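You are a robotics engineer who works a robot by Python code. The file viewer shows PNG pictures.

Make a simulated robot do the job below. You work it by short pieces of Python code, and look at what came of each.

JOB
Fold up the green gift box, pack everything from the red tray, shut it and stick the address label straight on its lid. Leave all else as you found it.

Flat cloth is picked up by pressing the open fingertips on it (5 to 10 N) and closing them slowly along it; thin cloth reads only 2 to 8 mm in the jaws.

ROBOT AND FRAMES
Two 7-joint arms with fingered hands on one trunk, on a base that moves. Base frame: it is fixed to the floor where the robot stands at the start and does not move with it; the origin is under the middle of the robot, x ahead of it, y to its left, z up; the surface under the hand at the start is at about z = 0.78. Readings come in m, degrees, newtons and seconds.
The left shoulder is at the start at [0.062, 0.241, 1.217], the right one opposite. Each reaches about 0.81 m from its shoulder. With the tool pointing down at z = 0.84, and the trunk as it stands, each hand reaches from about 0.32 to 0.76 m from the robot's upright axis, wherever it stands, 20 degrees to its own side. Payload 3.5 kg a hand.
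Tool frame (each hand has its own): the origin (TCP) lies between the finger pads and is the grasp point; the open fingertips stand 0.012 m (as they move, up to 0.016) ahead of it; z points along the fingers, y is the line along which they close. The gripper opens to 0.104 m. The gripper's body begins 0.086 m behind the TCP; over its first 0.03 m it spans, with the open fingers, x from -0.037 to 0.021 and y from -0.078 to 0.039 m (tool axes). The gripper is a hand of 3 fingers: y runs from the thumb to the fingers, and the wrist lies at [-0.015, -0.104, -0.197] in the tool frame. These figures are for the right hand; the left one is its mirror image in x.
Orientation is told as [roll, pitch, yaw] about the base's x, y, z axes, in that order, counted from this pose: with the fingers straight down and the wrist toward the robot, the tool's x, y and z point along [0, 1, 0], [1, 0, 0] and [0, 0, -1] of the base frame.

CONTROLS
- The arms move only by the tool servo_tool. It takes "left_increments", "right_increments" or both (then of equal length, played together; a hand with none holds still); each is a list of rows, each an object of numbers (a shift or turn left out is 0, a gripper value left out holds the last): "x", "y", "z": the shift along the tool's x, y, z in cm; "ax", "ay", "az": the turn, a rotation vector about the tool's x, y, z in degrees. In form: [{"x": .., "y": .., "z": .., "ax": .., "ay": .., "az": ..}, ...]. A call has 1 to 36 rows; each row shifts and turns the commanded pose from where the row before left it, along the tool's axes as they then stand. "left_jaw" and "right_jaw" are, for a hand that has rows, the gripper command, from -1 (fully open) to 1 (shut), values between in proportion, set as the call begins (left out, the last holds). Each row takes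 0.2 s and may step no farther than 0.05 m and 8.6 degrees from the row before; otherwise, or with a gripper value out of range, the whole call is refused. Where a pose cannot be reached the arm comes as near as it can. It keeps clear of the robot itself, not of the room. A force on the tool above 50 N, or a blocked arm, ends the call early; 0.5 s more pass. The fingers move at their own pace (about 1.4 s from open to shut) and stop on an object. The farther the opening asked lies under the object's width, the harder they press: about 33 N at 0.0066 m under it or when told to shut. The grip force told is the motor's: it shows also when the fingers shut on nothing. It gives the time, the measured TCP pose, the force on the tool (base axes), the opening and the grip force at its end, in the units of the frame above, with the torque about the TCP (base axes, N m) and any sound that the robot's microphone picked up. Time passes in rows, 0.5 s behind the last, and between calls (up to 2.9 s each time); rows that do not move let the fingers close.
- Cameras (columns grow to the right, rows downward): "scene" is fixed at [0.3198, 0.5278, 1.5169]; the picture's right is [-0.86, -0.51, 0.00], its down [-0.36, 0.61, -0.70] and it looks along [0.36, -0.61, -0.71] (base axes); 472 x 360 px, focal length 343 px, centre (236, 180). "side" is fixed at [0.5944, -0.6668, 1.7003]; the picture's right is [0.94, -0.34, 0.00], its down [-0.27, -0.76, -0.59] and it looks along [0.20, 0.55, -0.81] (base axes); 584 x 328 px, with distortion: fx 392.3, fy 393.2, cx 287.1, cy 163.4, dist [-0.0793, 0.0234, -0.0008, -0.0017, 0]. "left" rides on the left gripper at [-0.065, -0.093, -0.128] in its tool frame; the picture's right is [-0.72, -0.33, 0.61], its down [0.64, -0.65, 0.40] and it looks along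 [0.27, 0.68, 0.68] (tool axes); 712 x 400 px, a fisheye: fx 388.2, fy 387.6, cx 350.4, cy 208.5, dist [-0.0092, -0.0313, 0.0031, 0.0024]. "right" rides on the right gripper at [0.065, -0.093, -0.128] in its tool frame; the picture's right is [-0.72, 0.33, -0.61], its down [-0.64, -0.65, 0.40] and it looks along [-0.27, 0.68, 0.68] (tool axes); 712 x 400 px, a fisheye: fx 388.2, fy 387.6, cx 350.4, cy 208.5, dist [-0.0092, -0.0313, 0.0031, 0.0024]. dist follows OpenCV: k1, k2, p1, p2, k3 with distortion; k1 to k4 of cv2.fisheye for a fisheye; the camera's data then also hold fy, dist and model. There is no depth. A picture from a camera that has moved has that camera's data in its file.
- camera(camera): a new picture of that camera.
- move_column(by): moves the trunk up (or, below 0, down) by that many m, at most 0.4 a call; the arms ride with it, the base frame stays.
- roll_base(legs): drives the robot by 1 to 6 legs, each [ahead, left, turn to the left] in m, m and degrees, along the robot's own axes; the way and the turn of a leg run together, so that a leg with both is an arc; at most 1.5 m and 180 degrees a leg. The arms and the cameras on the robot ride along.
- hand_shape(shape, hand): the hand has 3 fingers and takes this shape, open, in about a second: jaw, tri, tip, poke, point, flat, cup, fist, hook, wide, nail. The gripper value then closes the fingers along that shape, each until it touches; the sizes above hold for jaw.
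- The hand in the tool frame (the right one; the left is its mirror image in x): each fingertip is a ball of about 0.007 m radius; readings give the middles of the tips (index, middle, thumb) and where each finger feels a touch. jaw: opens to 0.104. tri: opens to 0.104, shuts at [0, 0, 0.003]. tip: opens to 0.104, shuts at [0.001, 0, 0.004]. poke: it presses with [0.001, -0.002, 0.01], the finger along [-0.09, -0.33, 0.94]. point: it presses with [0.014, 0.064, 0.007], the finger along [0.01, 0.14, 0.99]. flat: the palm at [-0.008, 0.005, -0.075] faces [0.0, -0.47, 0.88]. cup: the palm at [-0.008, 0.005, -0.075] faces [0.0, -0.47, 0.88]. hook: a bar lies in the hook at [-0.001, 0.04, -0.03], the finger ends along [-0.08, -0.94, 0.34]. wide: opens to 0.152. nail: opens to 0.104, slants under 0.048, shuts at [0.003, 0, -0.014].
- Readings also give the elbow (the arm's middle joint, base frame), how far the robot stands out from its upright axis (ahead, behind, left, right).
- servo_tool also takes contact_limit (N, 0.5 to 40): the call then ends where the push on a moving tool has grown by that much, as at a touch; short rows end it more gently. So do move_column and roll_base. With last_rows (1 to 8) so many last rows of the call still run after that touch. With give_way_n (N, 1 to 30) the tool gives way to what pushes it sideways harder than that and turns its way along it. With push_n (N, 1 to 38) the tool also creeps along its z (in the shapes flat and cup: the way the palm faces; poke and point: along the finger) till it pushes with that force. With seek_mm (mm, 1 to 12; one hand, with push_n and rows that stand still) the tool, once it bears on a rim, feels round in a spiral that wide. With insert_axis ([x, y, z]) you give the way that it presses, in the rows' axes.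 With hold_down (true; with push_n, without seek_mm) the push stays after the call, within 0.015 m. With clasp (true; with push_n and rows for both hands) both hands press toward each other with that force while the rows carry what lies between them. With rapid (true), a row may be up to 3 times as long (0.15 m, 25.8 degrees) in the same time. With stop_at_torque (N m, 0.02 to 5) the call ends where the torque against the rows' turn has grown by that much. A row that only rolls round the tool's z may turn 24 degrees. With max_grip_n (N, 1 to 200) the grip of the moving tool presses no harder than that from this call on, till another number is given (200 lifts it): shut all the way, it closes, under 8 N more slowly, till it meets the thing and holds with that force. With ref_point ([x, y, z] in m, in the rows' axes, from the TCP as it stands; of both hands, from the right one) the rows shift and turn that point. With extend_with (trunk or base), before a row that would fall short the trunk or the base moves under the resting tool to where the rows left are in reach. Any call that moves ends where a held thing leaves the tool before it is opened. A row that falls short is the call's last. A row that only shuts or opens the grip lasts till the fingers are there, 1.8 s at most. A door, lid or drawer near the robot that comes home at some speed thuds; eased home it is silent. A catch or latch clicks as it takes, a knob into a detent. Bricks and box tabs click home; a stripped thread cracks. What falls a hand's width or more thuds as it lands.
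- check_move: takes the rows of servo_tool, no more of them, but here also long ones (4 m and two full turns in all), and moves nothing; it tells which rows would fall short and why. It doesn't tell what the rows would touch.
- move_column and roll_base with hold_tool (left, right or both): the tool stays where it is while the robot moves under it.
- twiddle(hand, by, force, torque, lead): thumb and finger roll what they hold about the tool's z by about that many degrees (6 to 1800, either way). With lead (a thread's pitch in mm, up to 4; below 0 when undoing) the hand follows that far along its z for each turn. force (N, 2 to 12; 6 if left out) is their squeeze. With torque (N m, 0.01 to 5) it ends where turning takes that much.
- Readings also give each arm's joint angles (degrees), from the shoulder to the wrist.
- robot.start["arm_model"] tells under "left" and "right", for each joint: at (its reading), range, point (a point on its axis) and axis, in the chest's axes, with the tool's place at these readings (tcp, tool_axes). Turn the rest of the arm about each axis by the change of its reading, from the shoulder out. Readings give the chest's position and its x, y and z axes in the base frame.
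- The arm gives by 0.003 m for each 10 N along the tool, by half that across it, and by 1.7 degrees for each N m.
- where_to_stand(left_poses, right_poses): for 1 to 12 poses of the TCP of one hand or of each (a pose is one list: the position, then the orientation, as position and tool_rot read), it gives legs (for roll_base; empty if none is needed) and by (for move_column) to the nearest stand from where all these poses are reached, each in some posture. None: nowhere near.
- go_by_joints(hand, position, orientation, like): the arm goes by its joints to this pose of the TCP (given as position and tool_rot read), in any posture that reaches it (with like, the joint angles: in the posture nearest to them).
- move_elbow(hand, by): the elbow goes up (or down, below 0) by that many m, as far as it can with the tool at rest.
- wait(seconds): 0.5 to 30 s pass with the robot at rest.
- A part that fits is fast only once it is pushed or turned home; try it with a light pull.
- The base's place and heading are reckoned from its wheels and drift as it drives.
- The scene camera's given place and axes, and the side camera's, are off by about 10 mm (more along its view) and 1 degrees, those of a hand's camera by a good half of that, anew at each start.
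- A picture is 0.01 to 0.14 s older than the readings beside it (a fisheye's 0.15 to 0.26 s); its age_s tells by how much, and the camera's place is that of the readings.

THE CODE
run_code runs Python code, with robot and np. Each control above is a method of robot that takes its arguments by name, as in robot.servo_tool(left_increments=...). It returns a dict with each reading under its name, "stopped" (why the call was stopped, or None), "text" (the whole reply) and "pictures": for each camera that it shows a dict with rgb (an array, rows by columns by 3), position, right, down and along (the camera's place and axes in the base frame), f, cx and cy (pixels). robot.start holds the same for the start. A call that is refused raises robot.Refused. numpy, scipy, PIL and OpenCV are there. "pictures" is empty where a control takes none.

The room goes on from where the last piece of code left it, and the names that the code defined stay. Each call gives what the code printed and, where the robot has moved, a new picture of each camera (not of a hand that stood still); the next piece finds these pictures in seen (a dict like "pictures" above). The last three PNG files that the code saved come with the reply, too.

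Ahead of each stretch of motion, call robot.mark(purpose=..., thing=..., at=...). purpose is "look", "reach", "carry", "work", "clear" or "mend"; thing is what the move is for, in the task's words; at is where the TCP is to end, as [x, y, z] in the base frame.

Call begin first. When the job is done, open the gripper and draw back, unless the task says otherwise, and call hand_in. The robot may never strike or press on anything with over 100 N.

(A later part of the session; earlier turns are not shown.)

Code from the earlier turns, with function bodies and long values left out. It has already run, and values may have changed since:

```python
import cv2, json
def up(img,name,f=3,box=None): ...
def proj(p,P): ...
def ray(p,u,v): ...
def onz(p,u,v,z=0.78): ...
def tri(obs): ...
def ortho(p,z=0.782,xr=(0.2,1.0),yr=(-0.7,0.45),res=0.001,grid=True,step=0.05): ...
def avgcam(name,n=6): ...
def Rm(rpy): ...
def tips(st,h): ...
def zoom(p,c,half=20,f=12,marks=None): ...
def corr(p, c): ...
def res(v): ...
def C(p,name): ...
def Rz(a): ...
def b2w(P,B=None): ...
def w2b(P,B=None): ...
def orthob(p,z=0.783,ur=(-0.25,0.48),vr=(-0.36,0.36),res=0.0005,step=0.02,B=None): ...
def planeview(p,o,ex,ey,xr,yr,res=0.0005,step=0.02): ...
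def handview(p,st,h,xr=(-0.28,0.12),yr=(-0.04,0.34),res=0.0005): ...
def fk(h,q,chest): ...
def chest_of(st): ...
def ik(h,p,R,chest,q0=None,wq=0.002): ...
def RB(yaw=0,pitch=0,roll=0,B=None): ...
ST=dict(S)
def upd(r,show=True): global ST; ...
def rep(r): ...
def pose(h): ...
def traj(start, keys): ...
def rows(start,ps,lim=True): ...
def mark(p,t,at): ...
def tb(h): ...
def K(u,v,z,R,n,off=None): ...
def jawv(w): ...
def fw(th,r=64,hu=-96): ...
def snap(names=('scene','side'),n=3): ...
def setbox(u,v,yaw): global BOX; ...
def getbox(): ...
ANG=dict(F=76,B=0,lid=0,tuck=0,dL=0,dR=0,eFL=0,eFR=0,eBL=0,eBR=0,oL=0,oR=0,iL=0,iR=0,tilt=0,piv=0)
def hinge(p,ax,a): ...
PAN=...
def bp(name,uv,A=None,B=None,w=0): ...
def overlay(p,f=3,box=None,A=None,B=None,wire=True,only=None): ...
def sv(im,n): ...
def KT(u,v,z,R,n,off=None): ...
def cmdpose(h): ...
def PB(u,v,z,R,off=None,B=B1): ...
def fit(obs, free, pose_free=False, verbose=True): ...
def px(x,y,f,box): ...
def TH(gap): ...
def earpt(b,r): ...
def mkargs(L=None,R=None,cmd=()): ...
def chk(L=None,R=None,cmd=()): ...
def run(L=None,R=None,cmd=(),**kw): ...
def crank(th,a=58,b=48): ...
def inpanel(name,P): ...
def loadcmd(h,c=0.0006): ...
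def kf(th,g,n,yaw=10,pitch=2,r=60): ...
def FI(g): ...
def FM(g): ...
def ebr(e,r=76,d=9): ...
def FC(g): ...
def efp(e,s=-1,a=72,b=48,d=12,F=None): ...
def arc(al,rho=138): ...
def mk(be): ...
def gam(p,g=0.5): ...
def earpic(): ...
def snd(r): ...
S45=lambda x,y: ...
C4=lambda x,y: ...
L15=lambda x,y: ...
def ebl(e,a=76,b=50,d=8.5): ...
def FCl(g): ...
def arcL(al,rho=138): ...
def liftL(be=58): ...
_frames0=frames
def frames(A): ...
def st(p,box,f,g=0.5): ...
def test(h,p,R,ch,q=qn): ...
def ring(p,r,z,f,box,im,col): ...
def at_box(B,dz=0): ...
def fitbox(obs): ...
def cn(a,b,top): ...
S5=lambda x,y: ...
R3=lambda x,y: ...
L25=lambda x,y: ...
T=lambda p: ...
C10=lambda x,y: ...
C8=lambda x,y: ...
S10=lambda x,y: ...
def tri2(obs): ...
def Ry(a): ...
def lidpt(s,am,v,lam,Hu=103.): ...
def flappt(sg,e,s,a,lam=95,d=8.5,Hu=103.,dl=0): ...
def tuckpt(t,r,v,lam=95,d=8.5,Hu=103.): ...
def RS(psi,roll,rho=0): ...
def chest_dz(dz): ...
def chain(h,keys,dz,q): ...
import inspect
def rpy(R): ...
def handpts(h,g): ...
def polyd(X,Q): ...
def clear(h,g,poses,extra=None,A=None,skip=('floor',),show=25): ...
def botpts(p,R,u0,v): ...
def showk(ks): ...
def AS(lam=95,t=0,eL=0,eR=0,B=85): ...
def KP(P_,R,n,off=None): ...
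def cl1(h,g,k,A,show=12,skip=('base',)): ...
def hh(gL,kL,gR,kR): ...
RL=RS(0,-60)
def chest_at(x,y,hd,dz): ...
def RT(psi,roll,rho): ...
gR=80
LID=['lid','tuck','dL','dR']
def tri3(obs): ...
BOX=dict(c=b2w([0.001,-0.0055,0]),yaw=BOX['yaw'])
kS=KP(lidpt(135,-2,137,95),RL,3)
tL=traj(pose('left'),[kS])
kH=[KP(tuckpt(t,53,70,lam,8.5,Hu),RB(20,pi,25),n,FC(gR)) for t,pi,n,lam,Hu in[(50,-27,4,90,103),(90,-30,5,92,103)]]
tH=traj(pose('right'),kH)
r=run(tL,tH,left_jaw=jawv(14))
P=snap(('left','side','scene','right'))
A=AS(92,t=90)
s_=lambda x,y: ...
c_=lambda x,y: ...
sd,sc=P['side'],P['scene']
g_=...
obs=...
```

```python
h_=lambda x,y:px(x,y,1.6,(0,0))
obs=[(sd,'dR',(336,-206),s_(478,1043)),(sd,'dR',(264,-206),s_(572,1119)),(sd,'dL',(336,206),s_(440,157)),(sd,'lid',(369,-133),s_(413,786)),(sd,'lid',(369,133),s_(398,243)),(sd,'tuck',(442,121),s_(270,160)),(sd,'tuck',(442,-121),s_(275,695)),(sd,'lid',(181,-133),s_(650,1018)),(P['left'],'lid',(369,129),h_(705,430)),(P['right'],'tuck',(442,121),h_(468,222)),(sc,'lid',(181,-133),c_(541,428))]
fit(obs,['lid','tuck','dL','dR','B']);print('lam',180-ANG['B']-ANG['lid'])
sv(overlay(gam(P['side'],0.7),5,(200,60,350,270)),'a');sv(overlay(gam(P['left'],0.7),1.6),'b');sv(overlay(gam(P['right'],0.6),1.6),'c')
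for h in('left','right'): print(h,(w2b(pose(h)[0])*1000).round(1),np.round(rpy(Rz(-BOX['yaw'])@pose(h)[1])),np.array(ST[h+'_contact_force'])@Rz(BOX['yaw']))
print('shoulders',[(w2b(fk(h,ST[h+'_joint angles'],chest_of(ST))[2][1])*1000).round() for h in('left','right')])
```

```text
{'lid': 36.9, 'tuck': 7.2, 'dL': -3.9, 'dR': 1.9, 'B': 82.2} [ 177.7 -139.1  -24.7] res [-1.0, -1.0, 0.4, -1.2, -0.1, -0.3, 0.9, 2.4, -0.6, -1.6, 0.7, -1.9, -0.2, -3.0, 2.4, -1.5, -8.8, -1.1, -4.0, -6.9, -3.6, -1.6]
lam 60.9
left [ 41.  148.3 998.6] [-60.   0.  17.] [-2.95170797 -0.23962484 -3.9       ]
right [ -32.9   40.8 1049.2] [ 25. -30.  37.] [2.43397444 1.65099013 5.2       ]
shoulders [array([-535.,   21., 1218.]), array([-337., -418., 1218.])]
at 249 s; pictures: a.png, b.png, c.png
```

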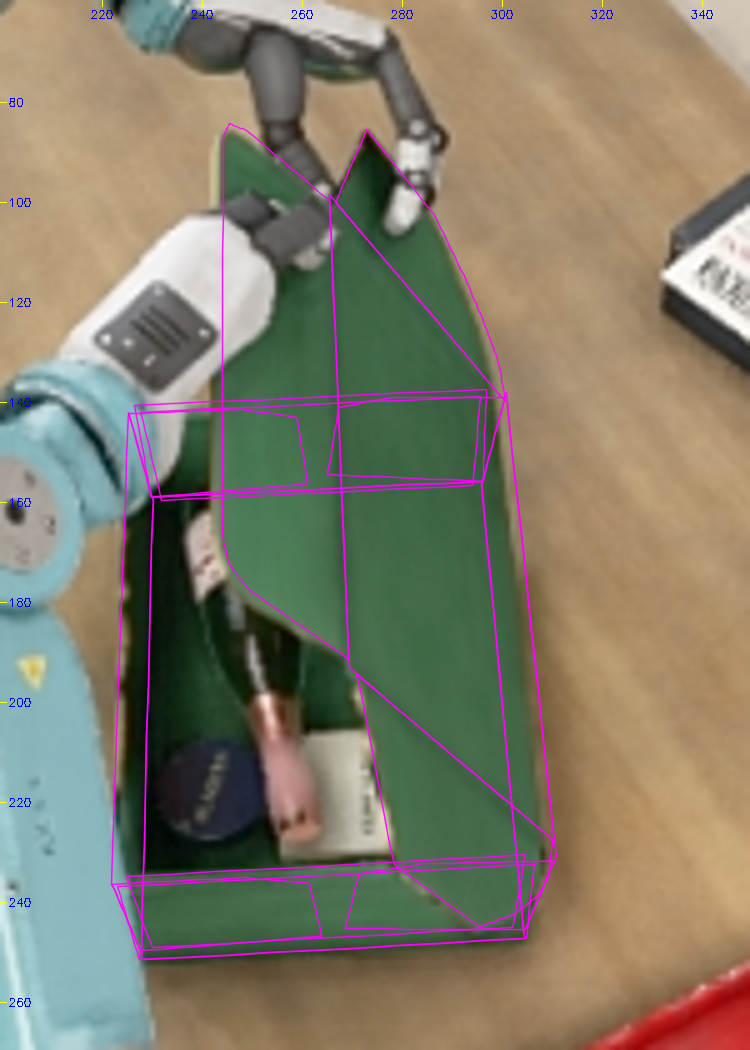

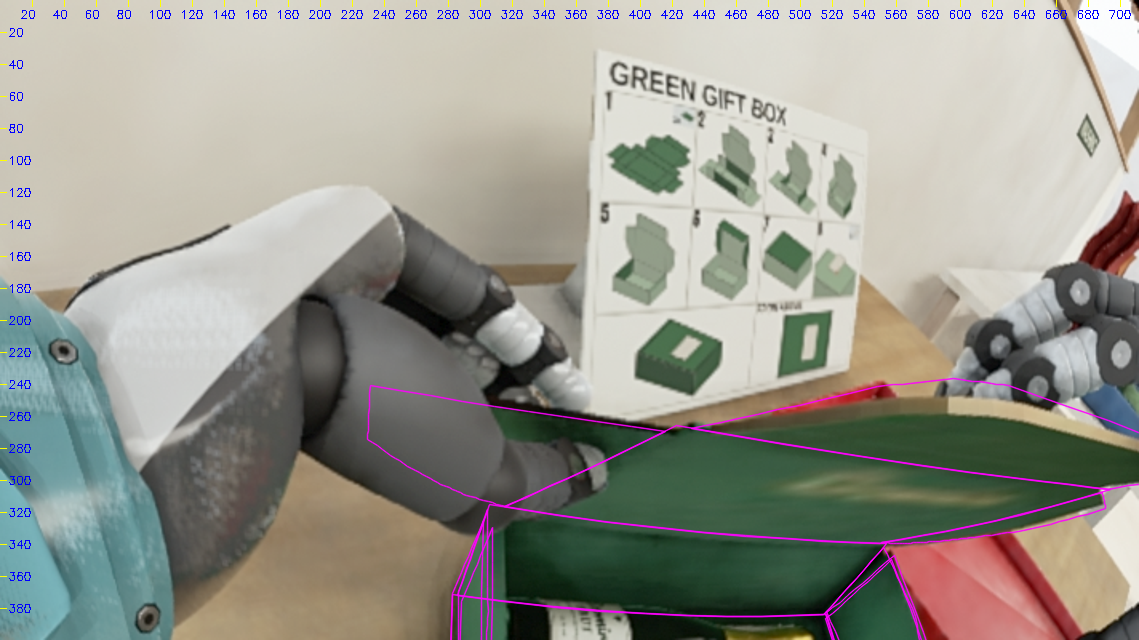

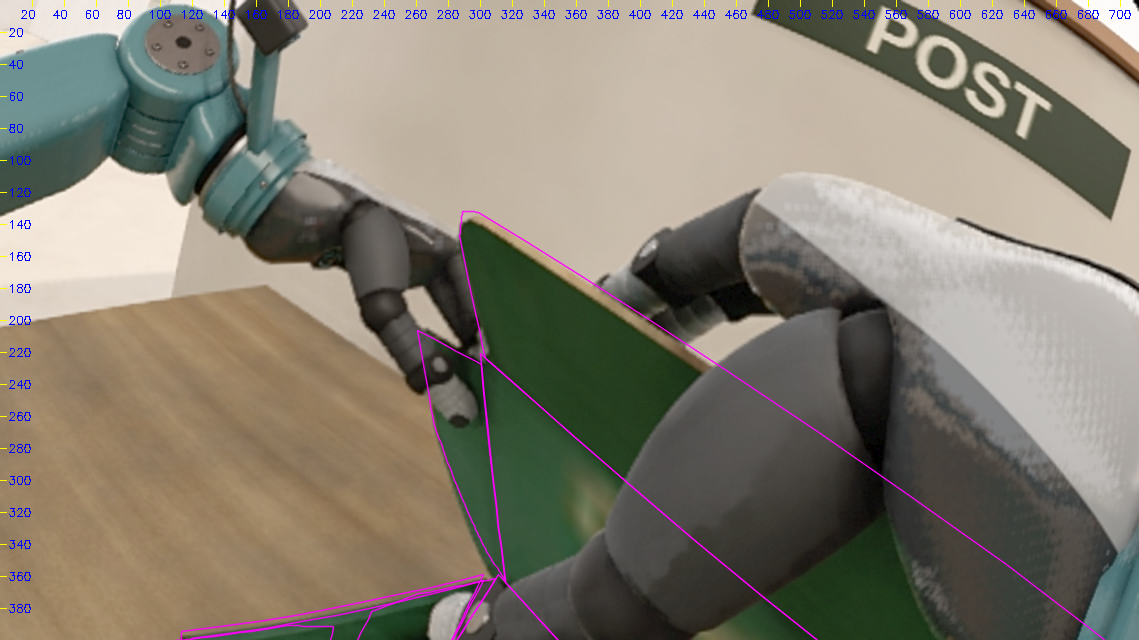

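```python
HU=105.
def IX(g): return np.array([0.006,(g/2+7)/1000,0.0035])
def AS(lam=95,t=0,eL=0,eR=0,B=84): return dict(ANG,B=B,lid=180-B-lam,tuck=t,dL=eL,dR=eR)
def onpanel(h,g,fn,R,n,off,idx,pen=0.5,lim=None):
    # fn(d): point at distance d off the panel's mid-plane; shift along the normal till the nearest listed sphere just touches
    P0=fn(0.);nr=fn(1.)-P0;k=KP(fn(8.5),R,n,off);Hp=handpts(h,g)[idx]
    X=w2b(k[0]+Hp[:,:3]@R.T/1000)*1000;dd=(X-P0)@nr-Hp[:,3]-1.5
    return KP(fn(8.5-dd.min()-pen),R,n,off)
gR=34;TIPS=[0,6]
def kt(lam,t,pi,n,lift=0,r_=59,v=110): return onpanel('right',gR,lambda d:tuckpt(t,r_,v,lam,d+lift,HU),RB(30,pi,25),n,IX(gR),TIPS)
def kl(lam,psi,n): return KP(lidpt(152,8.5,143.5,lam,HU),RS(psi,-60),n,TH(13))
print((w2b(kl(61,17,1)[0])*1000).round(1),(w2b(pose('left')[0])*1000).round(1))
seq=[(61,10,-25,17),(61,50,-30,17),(63,90,-35,18),(74,120,-35,22),(84,135,-35,27),(86,103,-30,28)]
qR=np.array(ST['right_joint angles'],float);qL=np.array(ST['left_joint angles'],float)
for lam,t,pi,psi in seq:
    a=kl(lam,psi,1);b=kt(lam,t,pi,1);A=AS(lam,t)
    qR,eR_,_,_=ik('right',b[0],b[1],chest_of(ST),qR);qL,eL_,_,_=ik('left',a[0],a[1],chest_of(ST),qL)
    print(lam,t,'L',(w2b(a[0])*1000).round(),cl1('left',13,a,A,6),qL.round(),round(eL_,4));print('      R',(w2b(b[0])*1000).round(),cl1('right',gR,b,A,8),qR.round(),round(eR_,4),hh(13,a,gR,b))
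gL=90;b=kt(86,103,-30,1)
for e,psi in[(0,28),(35,28),(70,28),(105,28),(125,32)]:
    a=onpanel('left',gL,lambda d:flappt(1,e,115,52,86,d,HU),RS(psi,-65),1,FCl(gL),TIPS);qL,eL_,_,_=ik('left',a[0],a[1],chest_of(ST),qL)
    print(e,(w2b(a[0])*1000).round(),cl1('left',gL,a,AS(86,103,e),10),qL.round(),round(eL_,4),hh(gL,a,gR,b))
```

```text
[ 36.  149.9 997. ] [ 41.  148.3 998.6]
61 10 L [ 36. 150. 997.] [('lid', [(12, 5)]), ('dL', [(6, -1), (12, 0), (13, 4)])] [ 50.  16. -11.  67.  74. -66.  14.] 0.0
      R [ -33.   93. 1072.] [('tuck', [(0, -1), (6, 3)])] [ 63.   7. -59. 104.  10. -73.  71.] 0.0 (73, 16, 0)
61 50 L [ 36. 150. 997.] [('lid', [(12, 5)]), ('dL', [(6, -1), (12, 0), (13, 4)])] [ 50.  17. -12.  67.  74. -65.  15.] 0.0
      R [ -57.   93. 1043.] [('tuck', [(6, -1), (0, 3)])] [ 57.   8. -65. 107.  -2. -70.  75.] 0.0 (60, 16, 0)
63 90 L [  40.  150. 1000.] [('lid', [(12, 5)]), ('dL', [(6, 0), (12, 0), (13, 5)])] [ 50.  17. -12.  67.  74. -64.  16.] 0.0
      R [ -55.   94. 1011.] [('tuck', [(6, -1)])] [ 53.  10. -68. 105. -12. -63.  80.] 0.0 (55, 16, 0)
74 120 L [  66.  151. 1012.] [('lid', [(12, 5)]), ('dL', [(12, 0), (6, 2)])] [ 53.  15. -14.  64.  70. -61.  20.] 0.0
      R [ -16.   94. 1006.] [('tuck', [(6, -1), (7, 6)])] [ 55.  12. -67. 100.  -9. -56.  80.] 0.0 (46, 14, 0)
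84 135 L [  92.  152. 1018.] [('lid', [(12, 4)]), ('dL', [(12, -1), (6, 4)])] [ 55.  14. -16.  63.  65. -56.  25.] 0.0
      R [  18.   94. 1007.] [('tuck', [(6, -1), (7, 5)])] [ 58.  13. -66.  95.  -6. -51.  79.] 0.0 (39, 14, 0)
86 103 L [  97.  152. 1019.] [('lid', [(12, 4)]), ('dL', [(12, -1), (6, 4)])] [ 56.  13. -17.  62.  65. -55.  26.] 0.0
      R [  16.   93. 1042.] [('tuck', [(6, -1), (0, 8)])] [ 64.  13. -65.  97.   6. -58.  76.] 0.0 (43, 16, 0)
0 [ 60. 162. 986.] [('dL', [(7, -3), (6, 0), (2, 0)])] [ 46.  16. -12.  67.  72. -53.  21.] 0.0 (53, 12, 12)
35 [ 27. 158. 984.] [('dL', [(0, 0), (6, 0), (1, 5)])] [ 40.  19. -11.  78.  71. -54.  26.] 0.0 (51, 12, 12)
70 [  5. 138. 982.] [('dL', [(0, 0), (6, 4)])] [ 34.  21. -11.  87.  69. -53.  31.] 0.0 (50, 12, 12)
105 [ -3. 108. 981.] [('dL', [(0, -1), (6, 7)])] [ 31.  20. -13.  94.  64. -53.  36.] 0.0 (51, 12, 12)
125 [  2.  87. 982.] [('dL', [(0, -1), (6, 7)])] [ 28.  16. -14.  98.  53. -51.  44.] 0.0 (45, 4, 0)
at 249 s; pictures: none, as the robot has not moved
```

```python
k0=[kt(61,10,-28,3,lift=24,r_=46,v=74),kt(61,10,-25,2,lift=20,r_=57,v=104),kt(61,10,-25,2,lift=4)]
k1=[kt(61,30,-28,3),kt(61,52,-30,3)]
tR=traj(pose('right'),k0+k1)
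print(np.array([w2b(p)*1000 for p,R in tR]).round().astype(int).tolist())
mark('mend','tuck of the green gift box',tR[-1][0])
r=run(None,tR,right_jaw=jawv(gR));snd(r);print(tb('left'),tb('right'))
def look(A=None,sb=(200,60,350,270)):
    global P
    P=snap(('left','side','right','scene'))
    sv(overlay(gam(P['side'],0.7),4.5,sb,A=A),'a');sv(overlay(gam(P['left'],0.7),1.6,A=A),'b');sv(overlay(gam(P['right'],0.6),1.6,A=A),'c')
look(AS(61,52))
```

```text
[[-23, 43, 1057], [-11, 49, 1068], [-5, 57, 1076], [-9, 73, 1081], [-16, 87, 1083], [-23, 91, 1080], [-30, 93, 1075], [-36, 93, 1070], [-43, 93, 1064], [-48, 93, 1058], [-52, 93, 1051], [-56, 93, 1045], [-57, 93, 1041]]
t 251.8 stopped None
  left box [ 39.1 148.5 995.4] rot [-59.7   0.4  16.4] F [-6.5 -2.1 -8.9] T [0.04, -0.09, -0.06] w 0.0131 0.0 q [50, 16, -10, 66, 73, -67, 14]
  right box [ -56.9   94.  1040.4] rot [ 25.  -30.   30.1] F [6.2 1.3 4.3] T [0.04, -0.09, -0.05] w 0.0345 0.1 q [56, 8, -64, 108, -2, -70, 74]
   left_touch : [None, None, [-0.0008, -0.0137, 0.0038]]
   right_touch : [[0.0057, 0.0201, 0.008], [-0.015, 0.0253, 0.0121], None]
   right joints allow a turn about the tool's z of : [60.0, -200.0]
other: []
[[ 54.3 146.  998.4]
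 [ 52.3 154.2 983.4]
 [ 23.2 140.9 991.5]] [[ -41.6  110.6 1051.2]
 [ -28.6  101.2 1046.6]
 [ -75.    84.5 1025.4]]
at 252 s; pictures: scene, right, left, side, a.png, b.png, c.png
```

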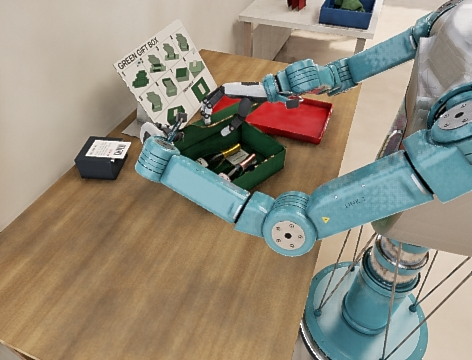

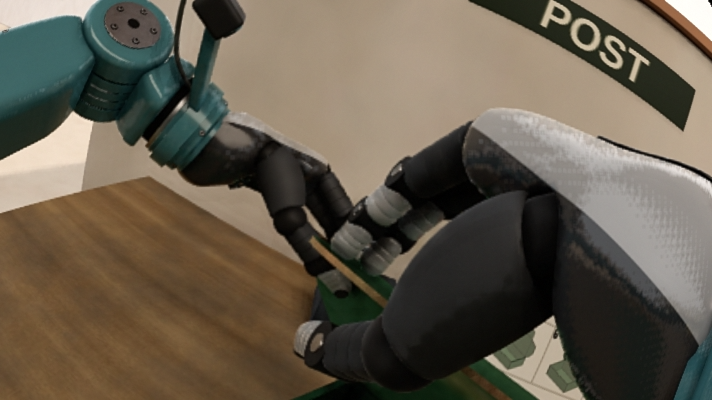

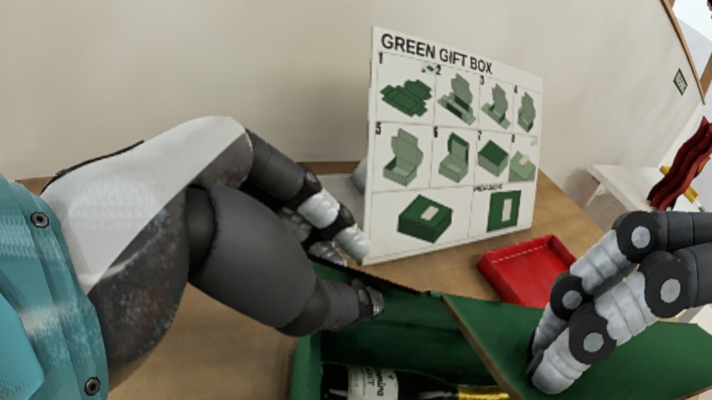

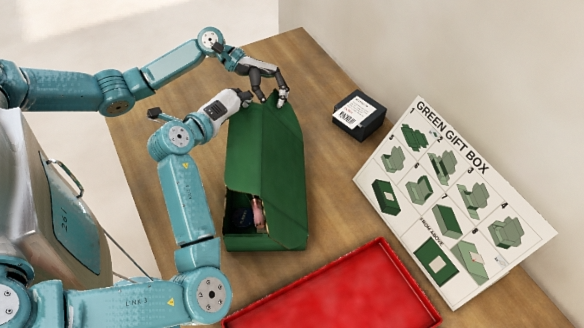

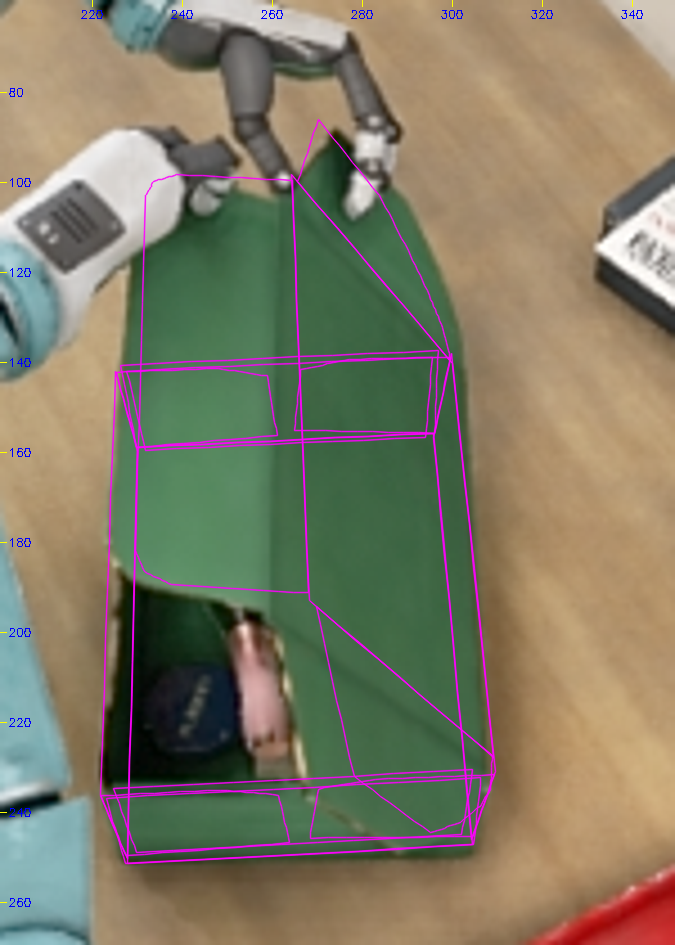

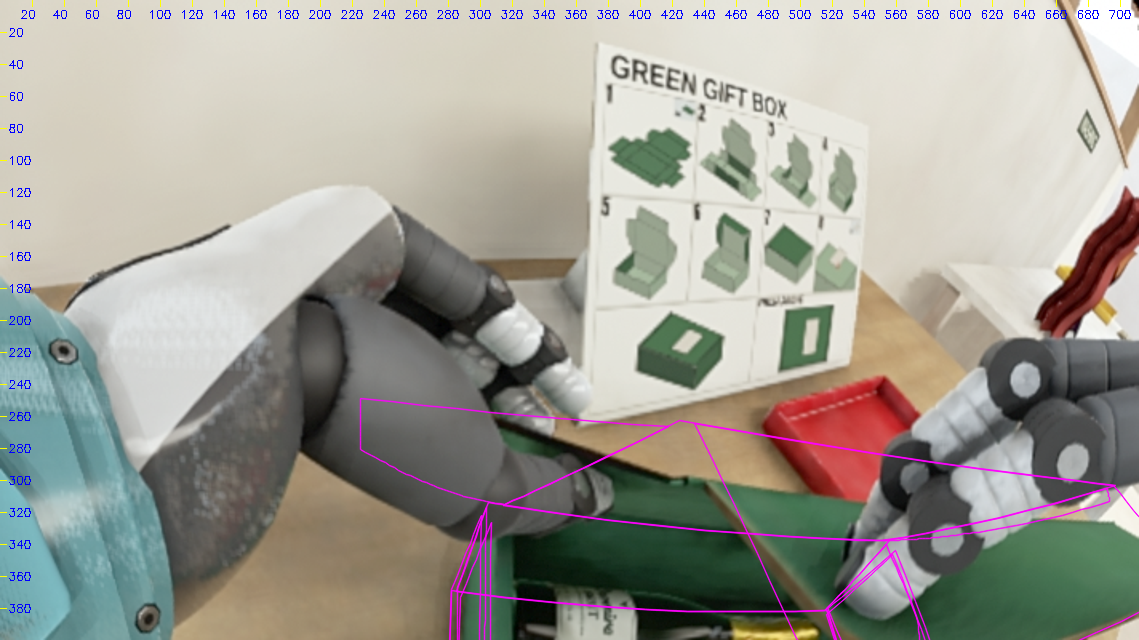

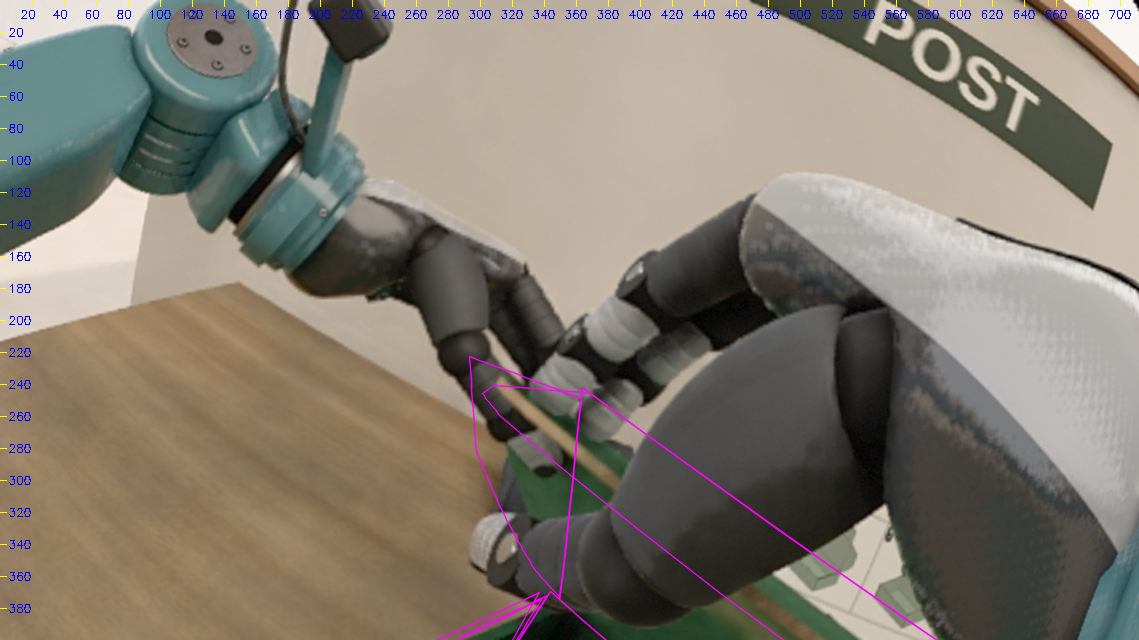

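```python
sv(overlay(gam(P['side'],0.7),6,(200,60,350,270),wire=False),'a');sv(overlay(gam(P['scene'],0.7),6,(150,50,320,230),wire=False),'b')
```

```text
at 252 s; pictures: a.png, b.png
```

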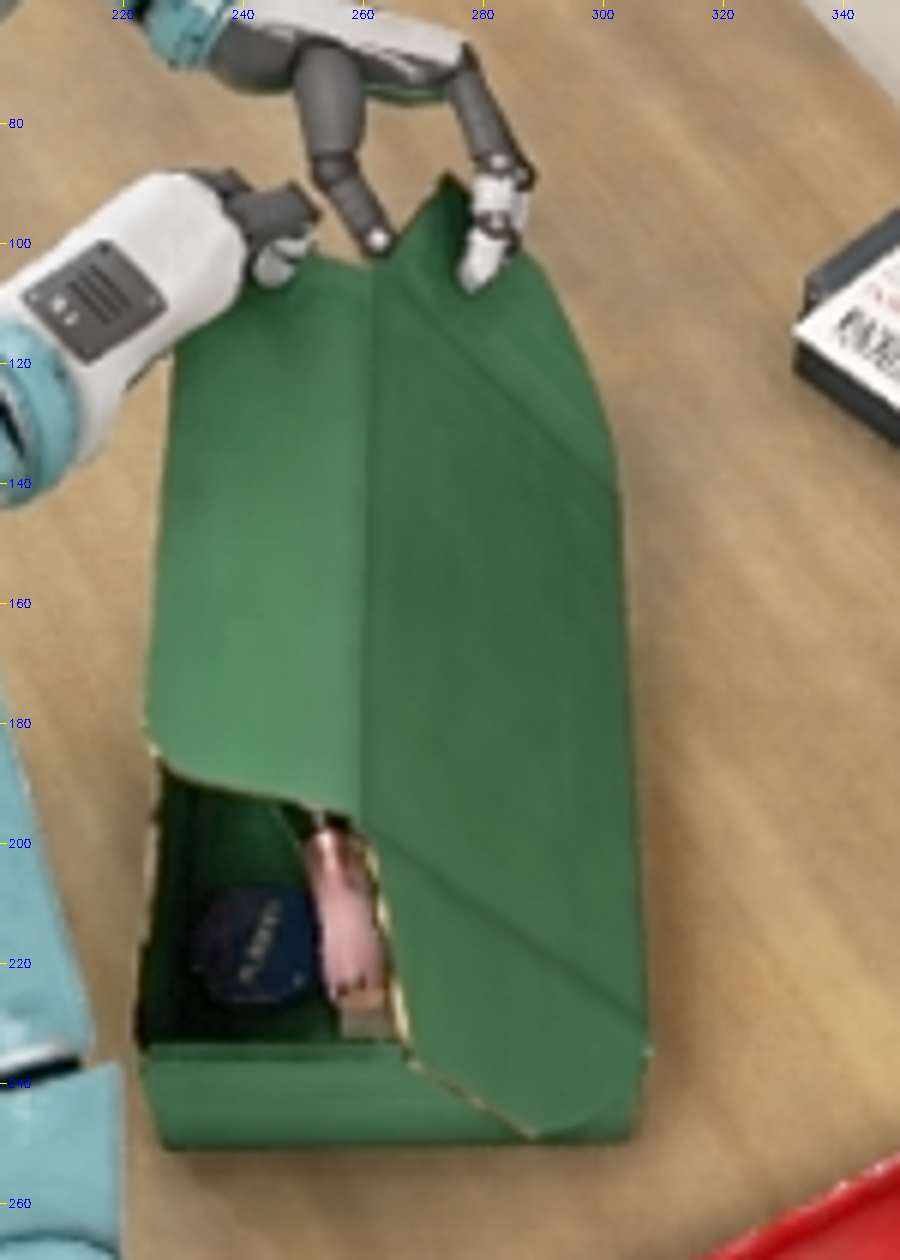

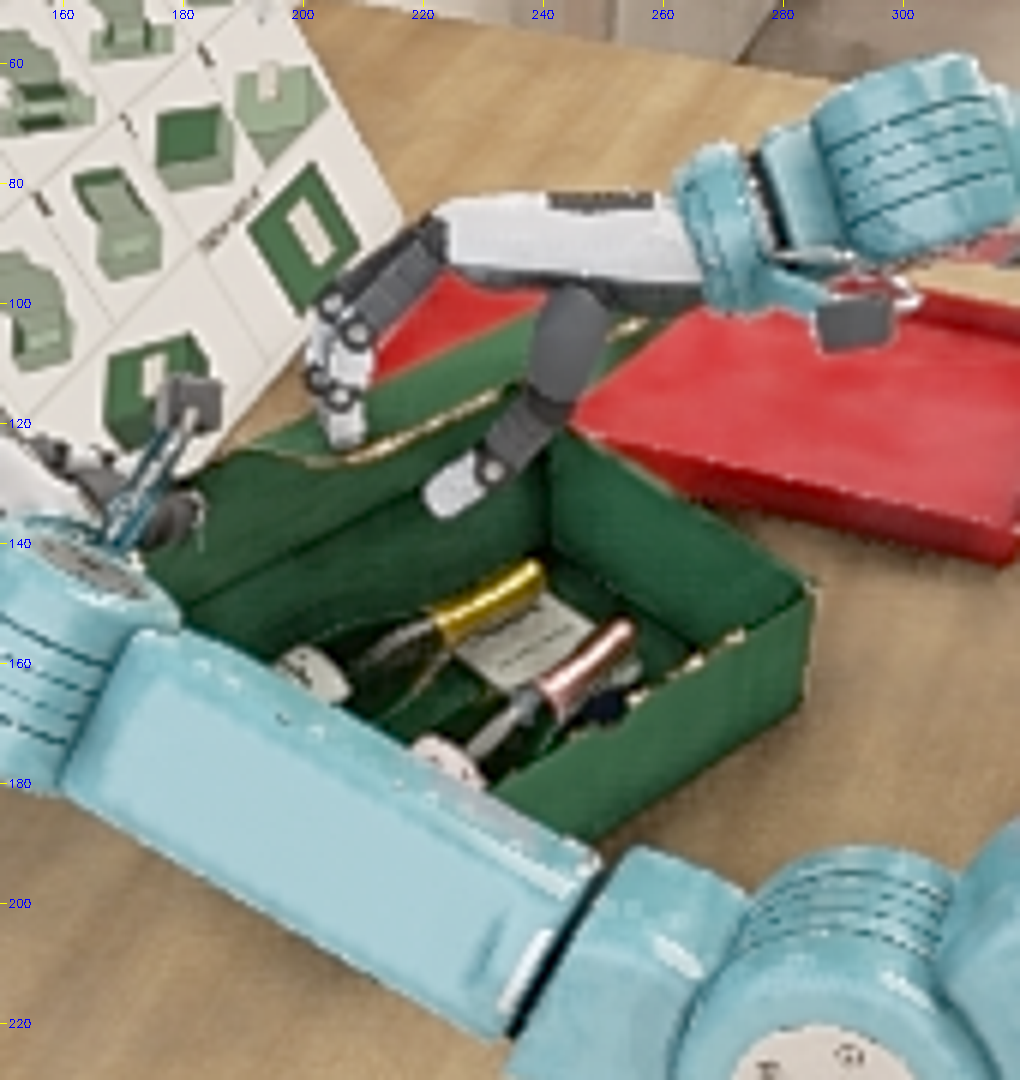

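```python
sd,sc=P['side'],P['scene']
g_=fitbox([(sd,cn(1,-1,0),s_(632,1142)),(sd,cn(-1,-1,0),s_(165,1150)),(sc,cn(-1,-1,1),c_(814,583)),(sc,cn(-1,-1,0),c_(802,703))])
setbox(*g_)
obs=[(sd,'dR',(336,-206),s_(409,1062)),(sd,'dR',(264,-206),s_(535,1136)),(sd,'dL',(336,206),s_(449,174)),(sd,'lid',(369,-133),s_(358,816)),(sd,'lid',(369,133),s_(372,268)),(sd,'tuck',(442,-121),s_(152,748)),(sd,'lid',(181,-133),s_(648,1035)),(sd,'lid',(181,133),s_(620,497)),(P['left'],'lid',(369,129),h_(705,482)),(P['right'],'tuck',(442,121),h_(499,382)),(sc,'tuck',(442,121),c_(335,464))]
fit(obs,['lid','tuck','dL','dR','B']);lam=180-ANG['B']-ANG['lid'];print('lam',lam)
Hc=w2b(bp('lid',[(181,0),(369,0)]))*1000;print(Hc.round(1))
def inl(X,name):
    O=w2b(bp(name,[(369 if name=='tuck' else 181,0)]))[0]*1000;E=w2b(bp(name,[((369 if name=='tuck' else 181)+1,0)]))[0]*1000-O
    N=np.array([E[2],0,-E[0]]);return np.c_[(X-O)@E,(X-O)@N,X[:,1]].round(1)
print('right tips (r,d,v)',inl(tb('right'),'tuck'));print('left tips (s,d,v)',inl(tb('left'),'lid'))
```

```text
[ 182.4 -142.8  -27.1] [0.1, -0.0, 0.2, -0.0, 0.5, -0.3, -0.2, 0.6]
{'lid': 41.0, 'tuck': 31.2, 'dL': -9.6, 'dR': 3.4, 'B': 84.3} [ 182.4 -142.8  -27.1] res [-0.1, -0.6, -0.3, -1.1, -0.5, -1.1, 0.4, 1.1, 0.3, -2.2, 0.3, 0.0, 1.8, -2.1, 1.2, -0.7, -12.9, -5.1, -10.2, -7.7, 1.3, -0.4]
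lam 54.7
[[ 104.4    0.   867.6]
 [  -4.2    0.  1021. ]]
right tips (r,d,v) [[ 55.9   8.6 110. ]
 [ 41.8   9.7 101.1]
 [ 75.3 -28.   82.5]]
left tips (s,d,v) [[142.7  24.9 149.3]
 [131.8  14.3 157.4]
 [154.9  -4.3 142.9]]
at 252 s; pictures: none, as the robot has not moved
```

```python
def dtips(p,f,box):
    im=overlay(gam(p,0.7),f,box,wire=False)
    for h in('left','right'):
        X=tips(ST,h);q=(proj(p,X)+0.5-np.array(box[:2]))*f
        for x,qq in zip(X,q): cv2.circle(im,tuple(qq.round().astype(int).tolist()),int(p['f']*0.007/np.linalg.norm(x-p['position'])*f),(255,0,255),1,cv2.LINE_AA)
    return im
sv(dtips(sd,12,(215,65,300,125)),'a');sv(dtips(sc,12,(165,85,250,150)),'b')
```

```text
at 252 s; pictures: a.png, b.png
```

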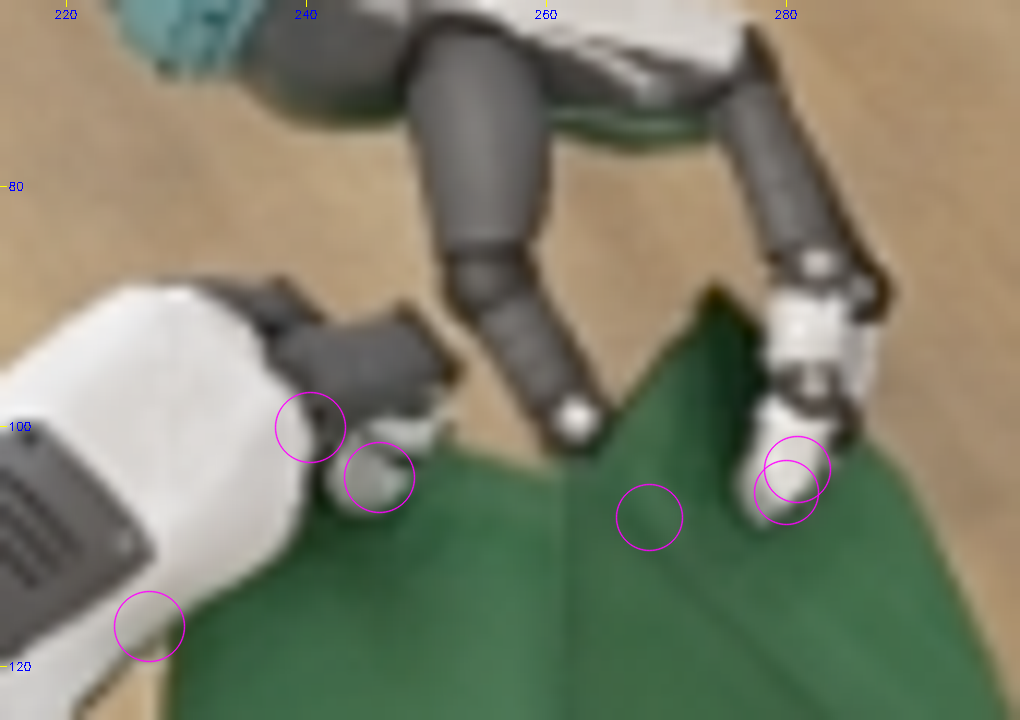

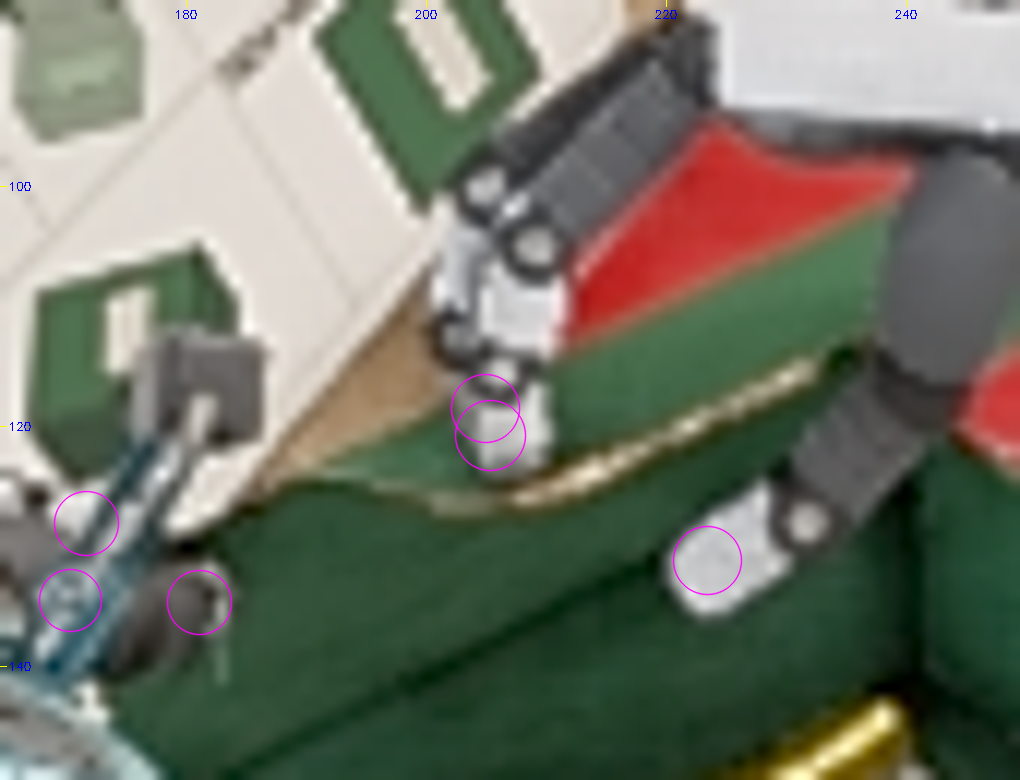

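```python
src=inspect.getsource(_frames0)
exec(src.replace('def frames','def _frames0').replace('s*133','s*129.5'))
PAN['lid']=[(181,-129.5),(369,-129.5),(369,129.5),(181,129.5)]
PAN['tuck']=[(369,-124),(430,-122),(442,-116),(446,-105),(446,105),(442,116),(430,122),(369,124)]
PAN['dL']=[(183,129.5),(190,152),(205,168),(230,186),(264,204),(336,204),(363,129.5)];PAN['dR']=[(a,-b) for a,b in PAN['dL']]
def flappt(sg,e,s,a,lam=95,d=8.5,Hu=103.,dl=0):
    t=np.radians(e);return lidpt(s,a*np.sin(t)-d*np.cos(t)+dl,sg*(129.5+a*np.cos(t)+d*np.sin(t)),lam,Hu)
HU=104.4
def kt(lam,t,pi,yaw,roll,r_,n,lift=0,v=108): return onpanel('right',gR,lambda d:tuckpt(t,r_,v,lam,d+lift,HU),RB(yaw,pi,roll),n,IX(gR),TIPS,pen=1.5)
print('now',(w2b(kt(54.7,31,-30,32.5,25,56,1,v=110)[0])*1000).round(1),(w2b(pose('right')[0])*1000).round(1))
seq=[(56,45,-33,22,15,55),(58,70,-38,12,6,53),(60,95,-42,10,4,51),(70,120,-45,10,4,49),(82,135,-45,10,4,49),(86,103,-42,10,4,52)]
qR=np.array(ST['right_joint angles'],float)
def kl(lam,psi,n): return KP(lidpt(155,8.5,143,lam,HU),RS(psi,-60),n,TH(13))
for sq in seq:
    lam,t=sq[:2];b=kt(*sq,1);a=kl(lam,19+max(0,lam-60)*.4,1);qR,eR_,_,_=ik('right',b[0],b[1],chest_of(ST),qR)
    print(sq,(w2b(b[0])*1000).round(),cl1('right',gR,b,AS(lam,t),8),qR.round(),round(eR_,4),hh(13,a,gR,b),(w2b(a[0])*1000).round())
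tR=traj(pose('right'),[kt(*sq,n) for sq,n in zip(seq[:3],(3,3,3))]);chk(None,tR)
```

```text
now [ -66.3   92.8 1038.7] [ -66.6   92.7 1040.4]
(56, 45, -33, 22, 15, 55) [ -70.   94. 1030.] [('tuck', [(6, -2), (0, 0)])] [ 57.  -3. -71. 100. -17. -89.  78.] 0.0 (57, 16, 0) [ 23. 150. 992.]
(58, 70, -38, 12, 6, 53) [ -68.   98. 1012.] [('tuck', [(6, -2), (0, 0)])] [  57.  -15.  -75.   84.  -30. -100.   81.] 0.0 (54, 15, 0) [ 27. 150. 995.]
(60, 95, -42, 10, 4, 51) [-56.  98. 995.] [('tuck', [(6, -2), (0, 1)])] [ 56. -16. -77.  76. -35. -99.  84.] 0.0 (48, 14, 0) [ 31. 150. 998.]
(70, 120, -45, 10, 4, 49) [-17.  99. 998.] [('tuck', [(6, -2), (0, 2)])] [ 58. -14. -77.  73. -35. -94.  86.] 0.0 (38, 13, 0) [  55.  151. 1011.]
(82, 135, -45, 10, 4, 49) [  23.   99. 1005.] [('tuck', [(6, -2), (0, 2)])] [ 62. -11. -76.  70. -31. -89.  87.] 0.0 (33, 13, 0) [  85.  152. 1021.]
(86, 103, -42, 10, 4, 52) [  20.   98. 1034.] [('tuck', [(6, -2), (0, 0)])] [ 66. -11. -74.  74. -25. -93.  83.] 0.0 (39, 14, 0) [  96.  152. 1022.]
check: every row is in reach
at 252 s; pictures: scene, side
```

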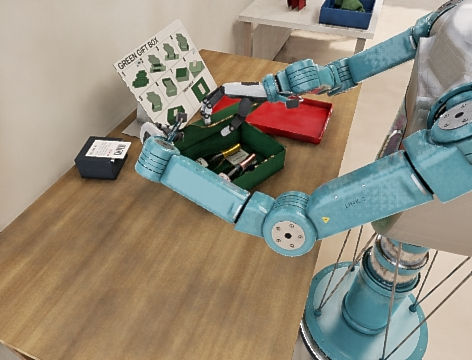

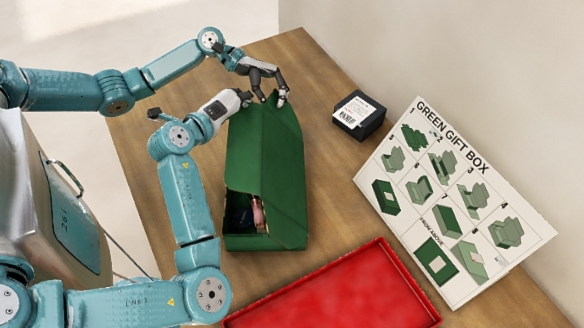

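```python
seq=[(56,45,-33,24,17,56),(58,70,-37,17,9,55),(60,95,-40,15,7,54)]
tR=traj(pose('right'),[kt(*sq,n) for sq,n in zip(seq,(3,3,3))])
mark('work','tuck of the green gift box',tR[-1][0])
r=run(None,tR);snd(r);print(tb('left'),tb('right'))
look(AS(60,95))
```

```text
t 254.6 stopped None
  left box [  30.9  151.6 1001.8] rot [-60.   -0.1  19.1] F [ 2.3  0.6 -2.5] T [-0.01, -0.05, -0.01] w 0.0134 0.0 q [51, 16, -10, 66, 73, -66, 14]
  right box [-62.3  96.9 991.8] rot [  6.6 -39.9  15.3] F [-2.6 -0.8  2.7] T [0.0, -0.08, -0.05] w 0.0323 0.1 q [63, -10, -86, 85, -22, -99, 91]
   left_touch : [None, [0.0133, 0.0092, 0.0034], [-0.006, -0.005, 0.0025]]
   right_touch : [None, [-0.0156, 0.018, 0.0112], None]
   right joints allow a turn about the tool's z of : [30.0, -110.0]
other: []
[[  46.2  149.7 1005. ]
 [  44.2  158.5  990.4]
 [  21.6  145.2 1003.2]] [[ -43.9  108.1 1004.6]
 [ -41.8   91.9 1000.9]
 [ -79.2   92.3  973.4]]
at 255 s; pictures: scene, right, left, side, a.png, b.png, c.png
```

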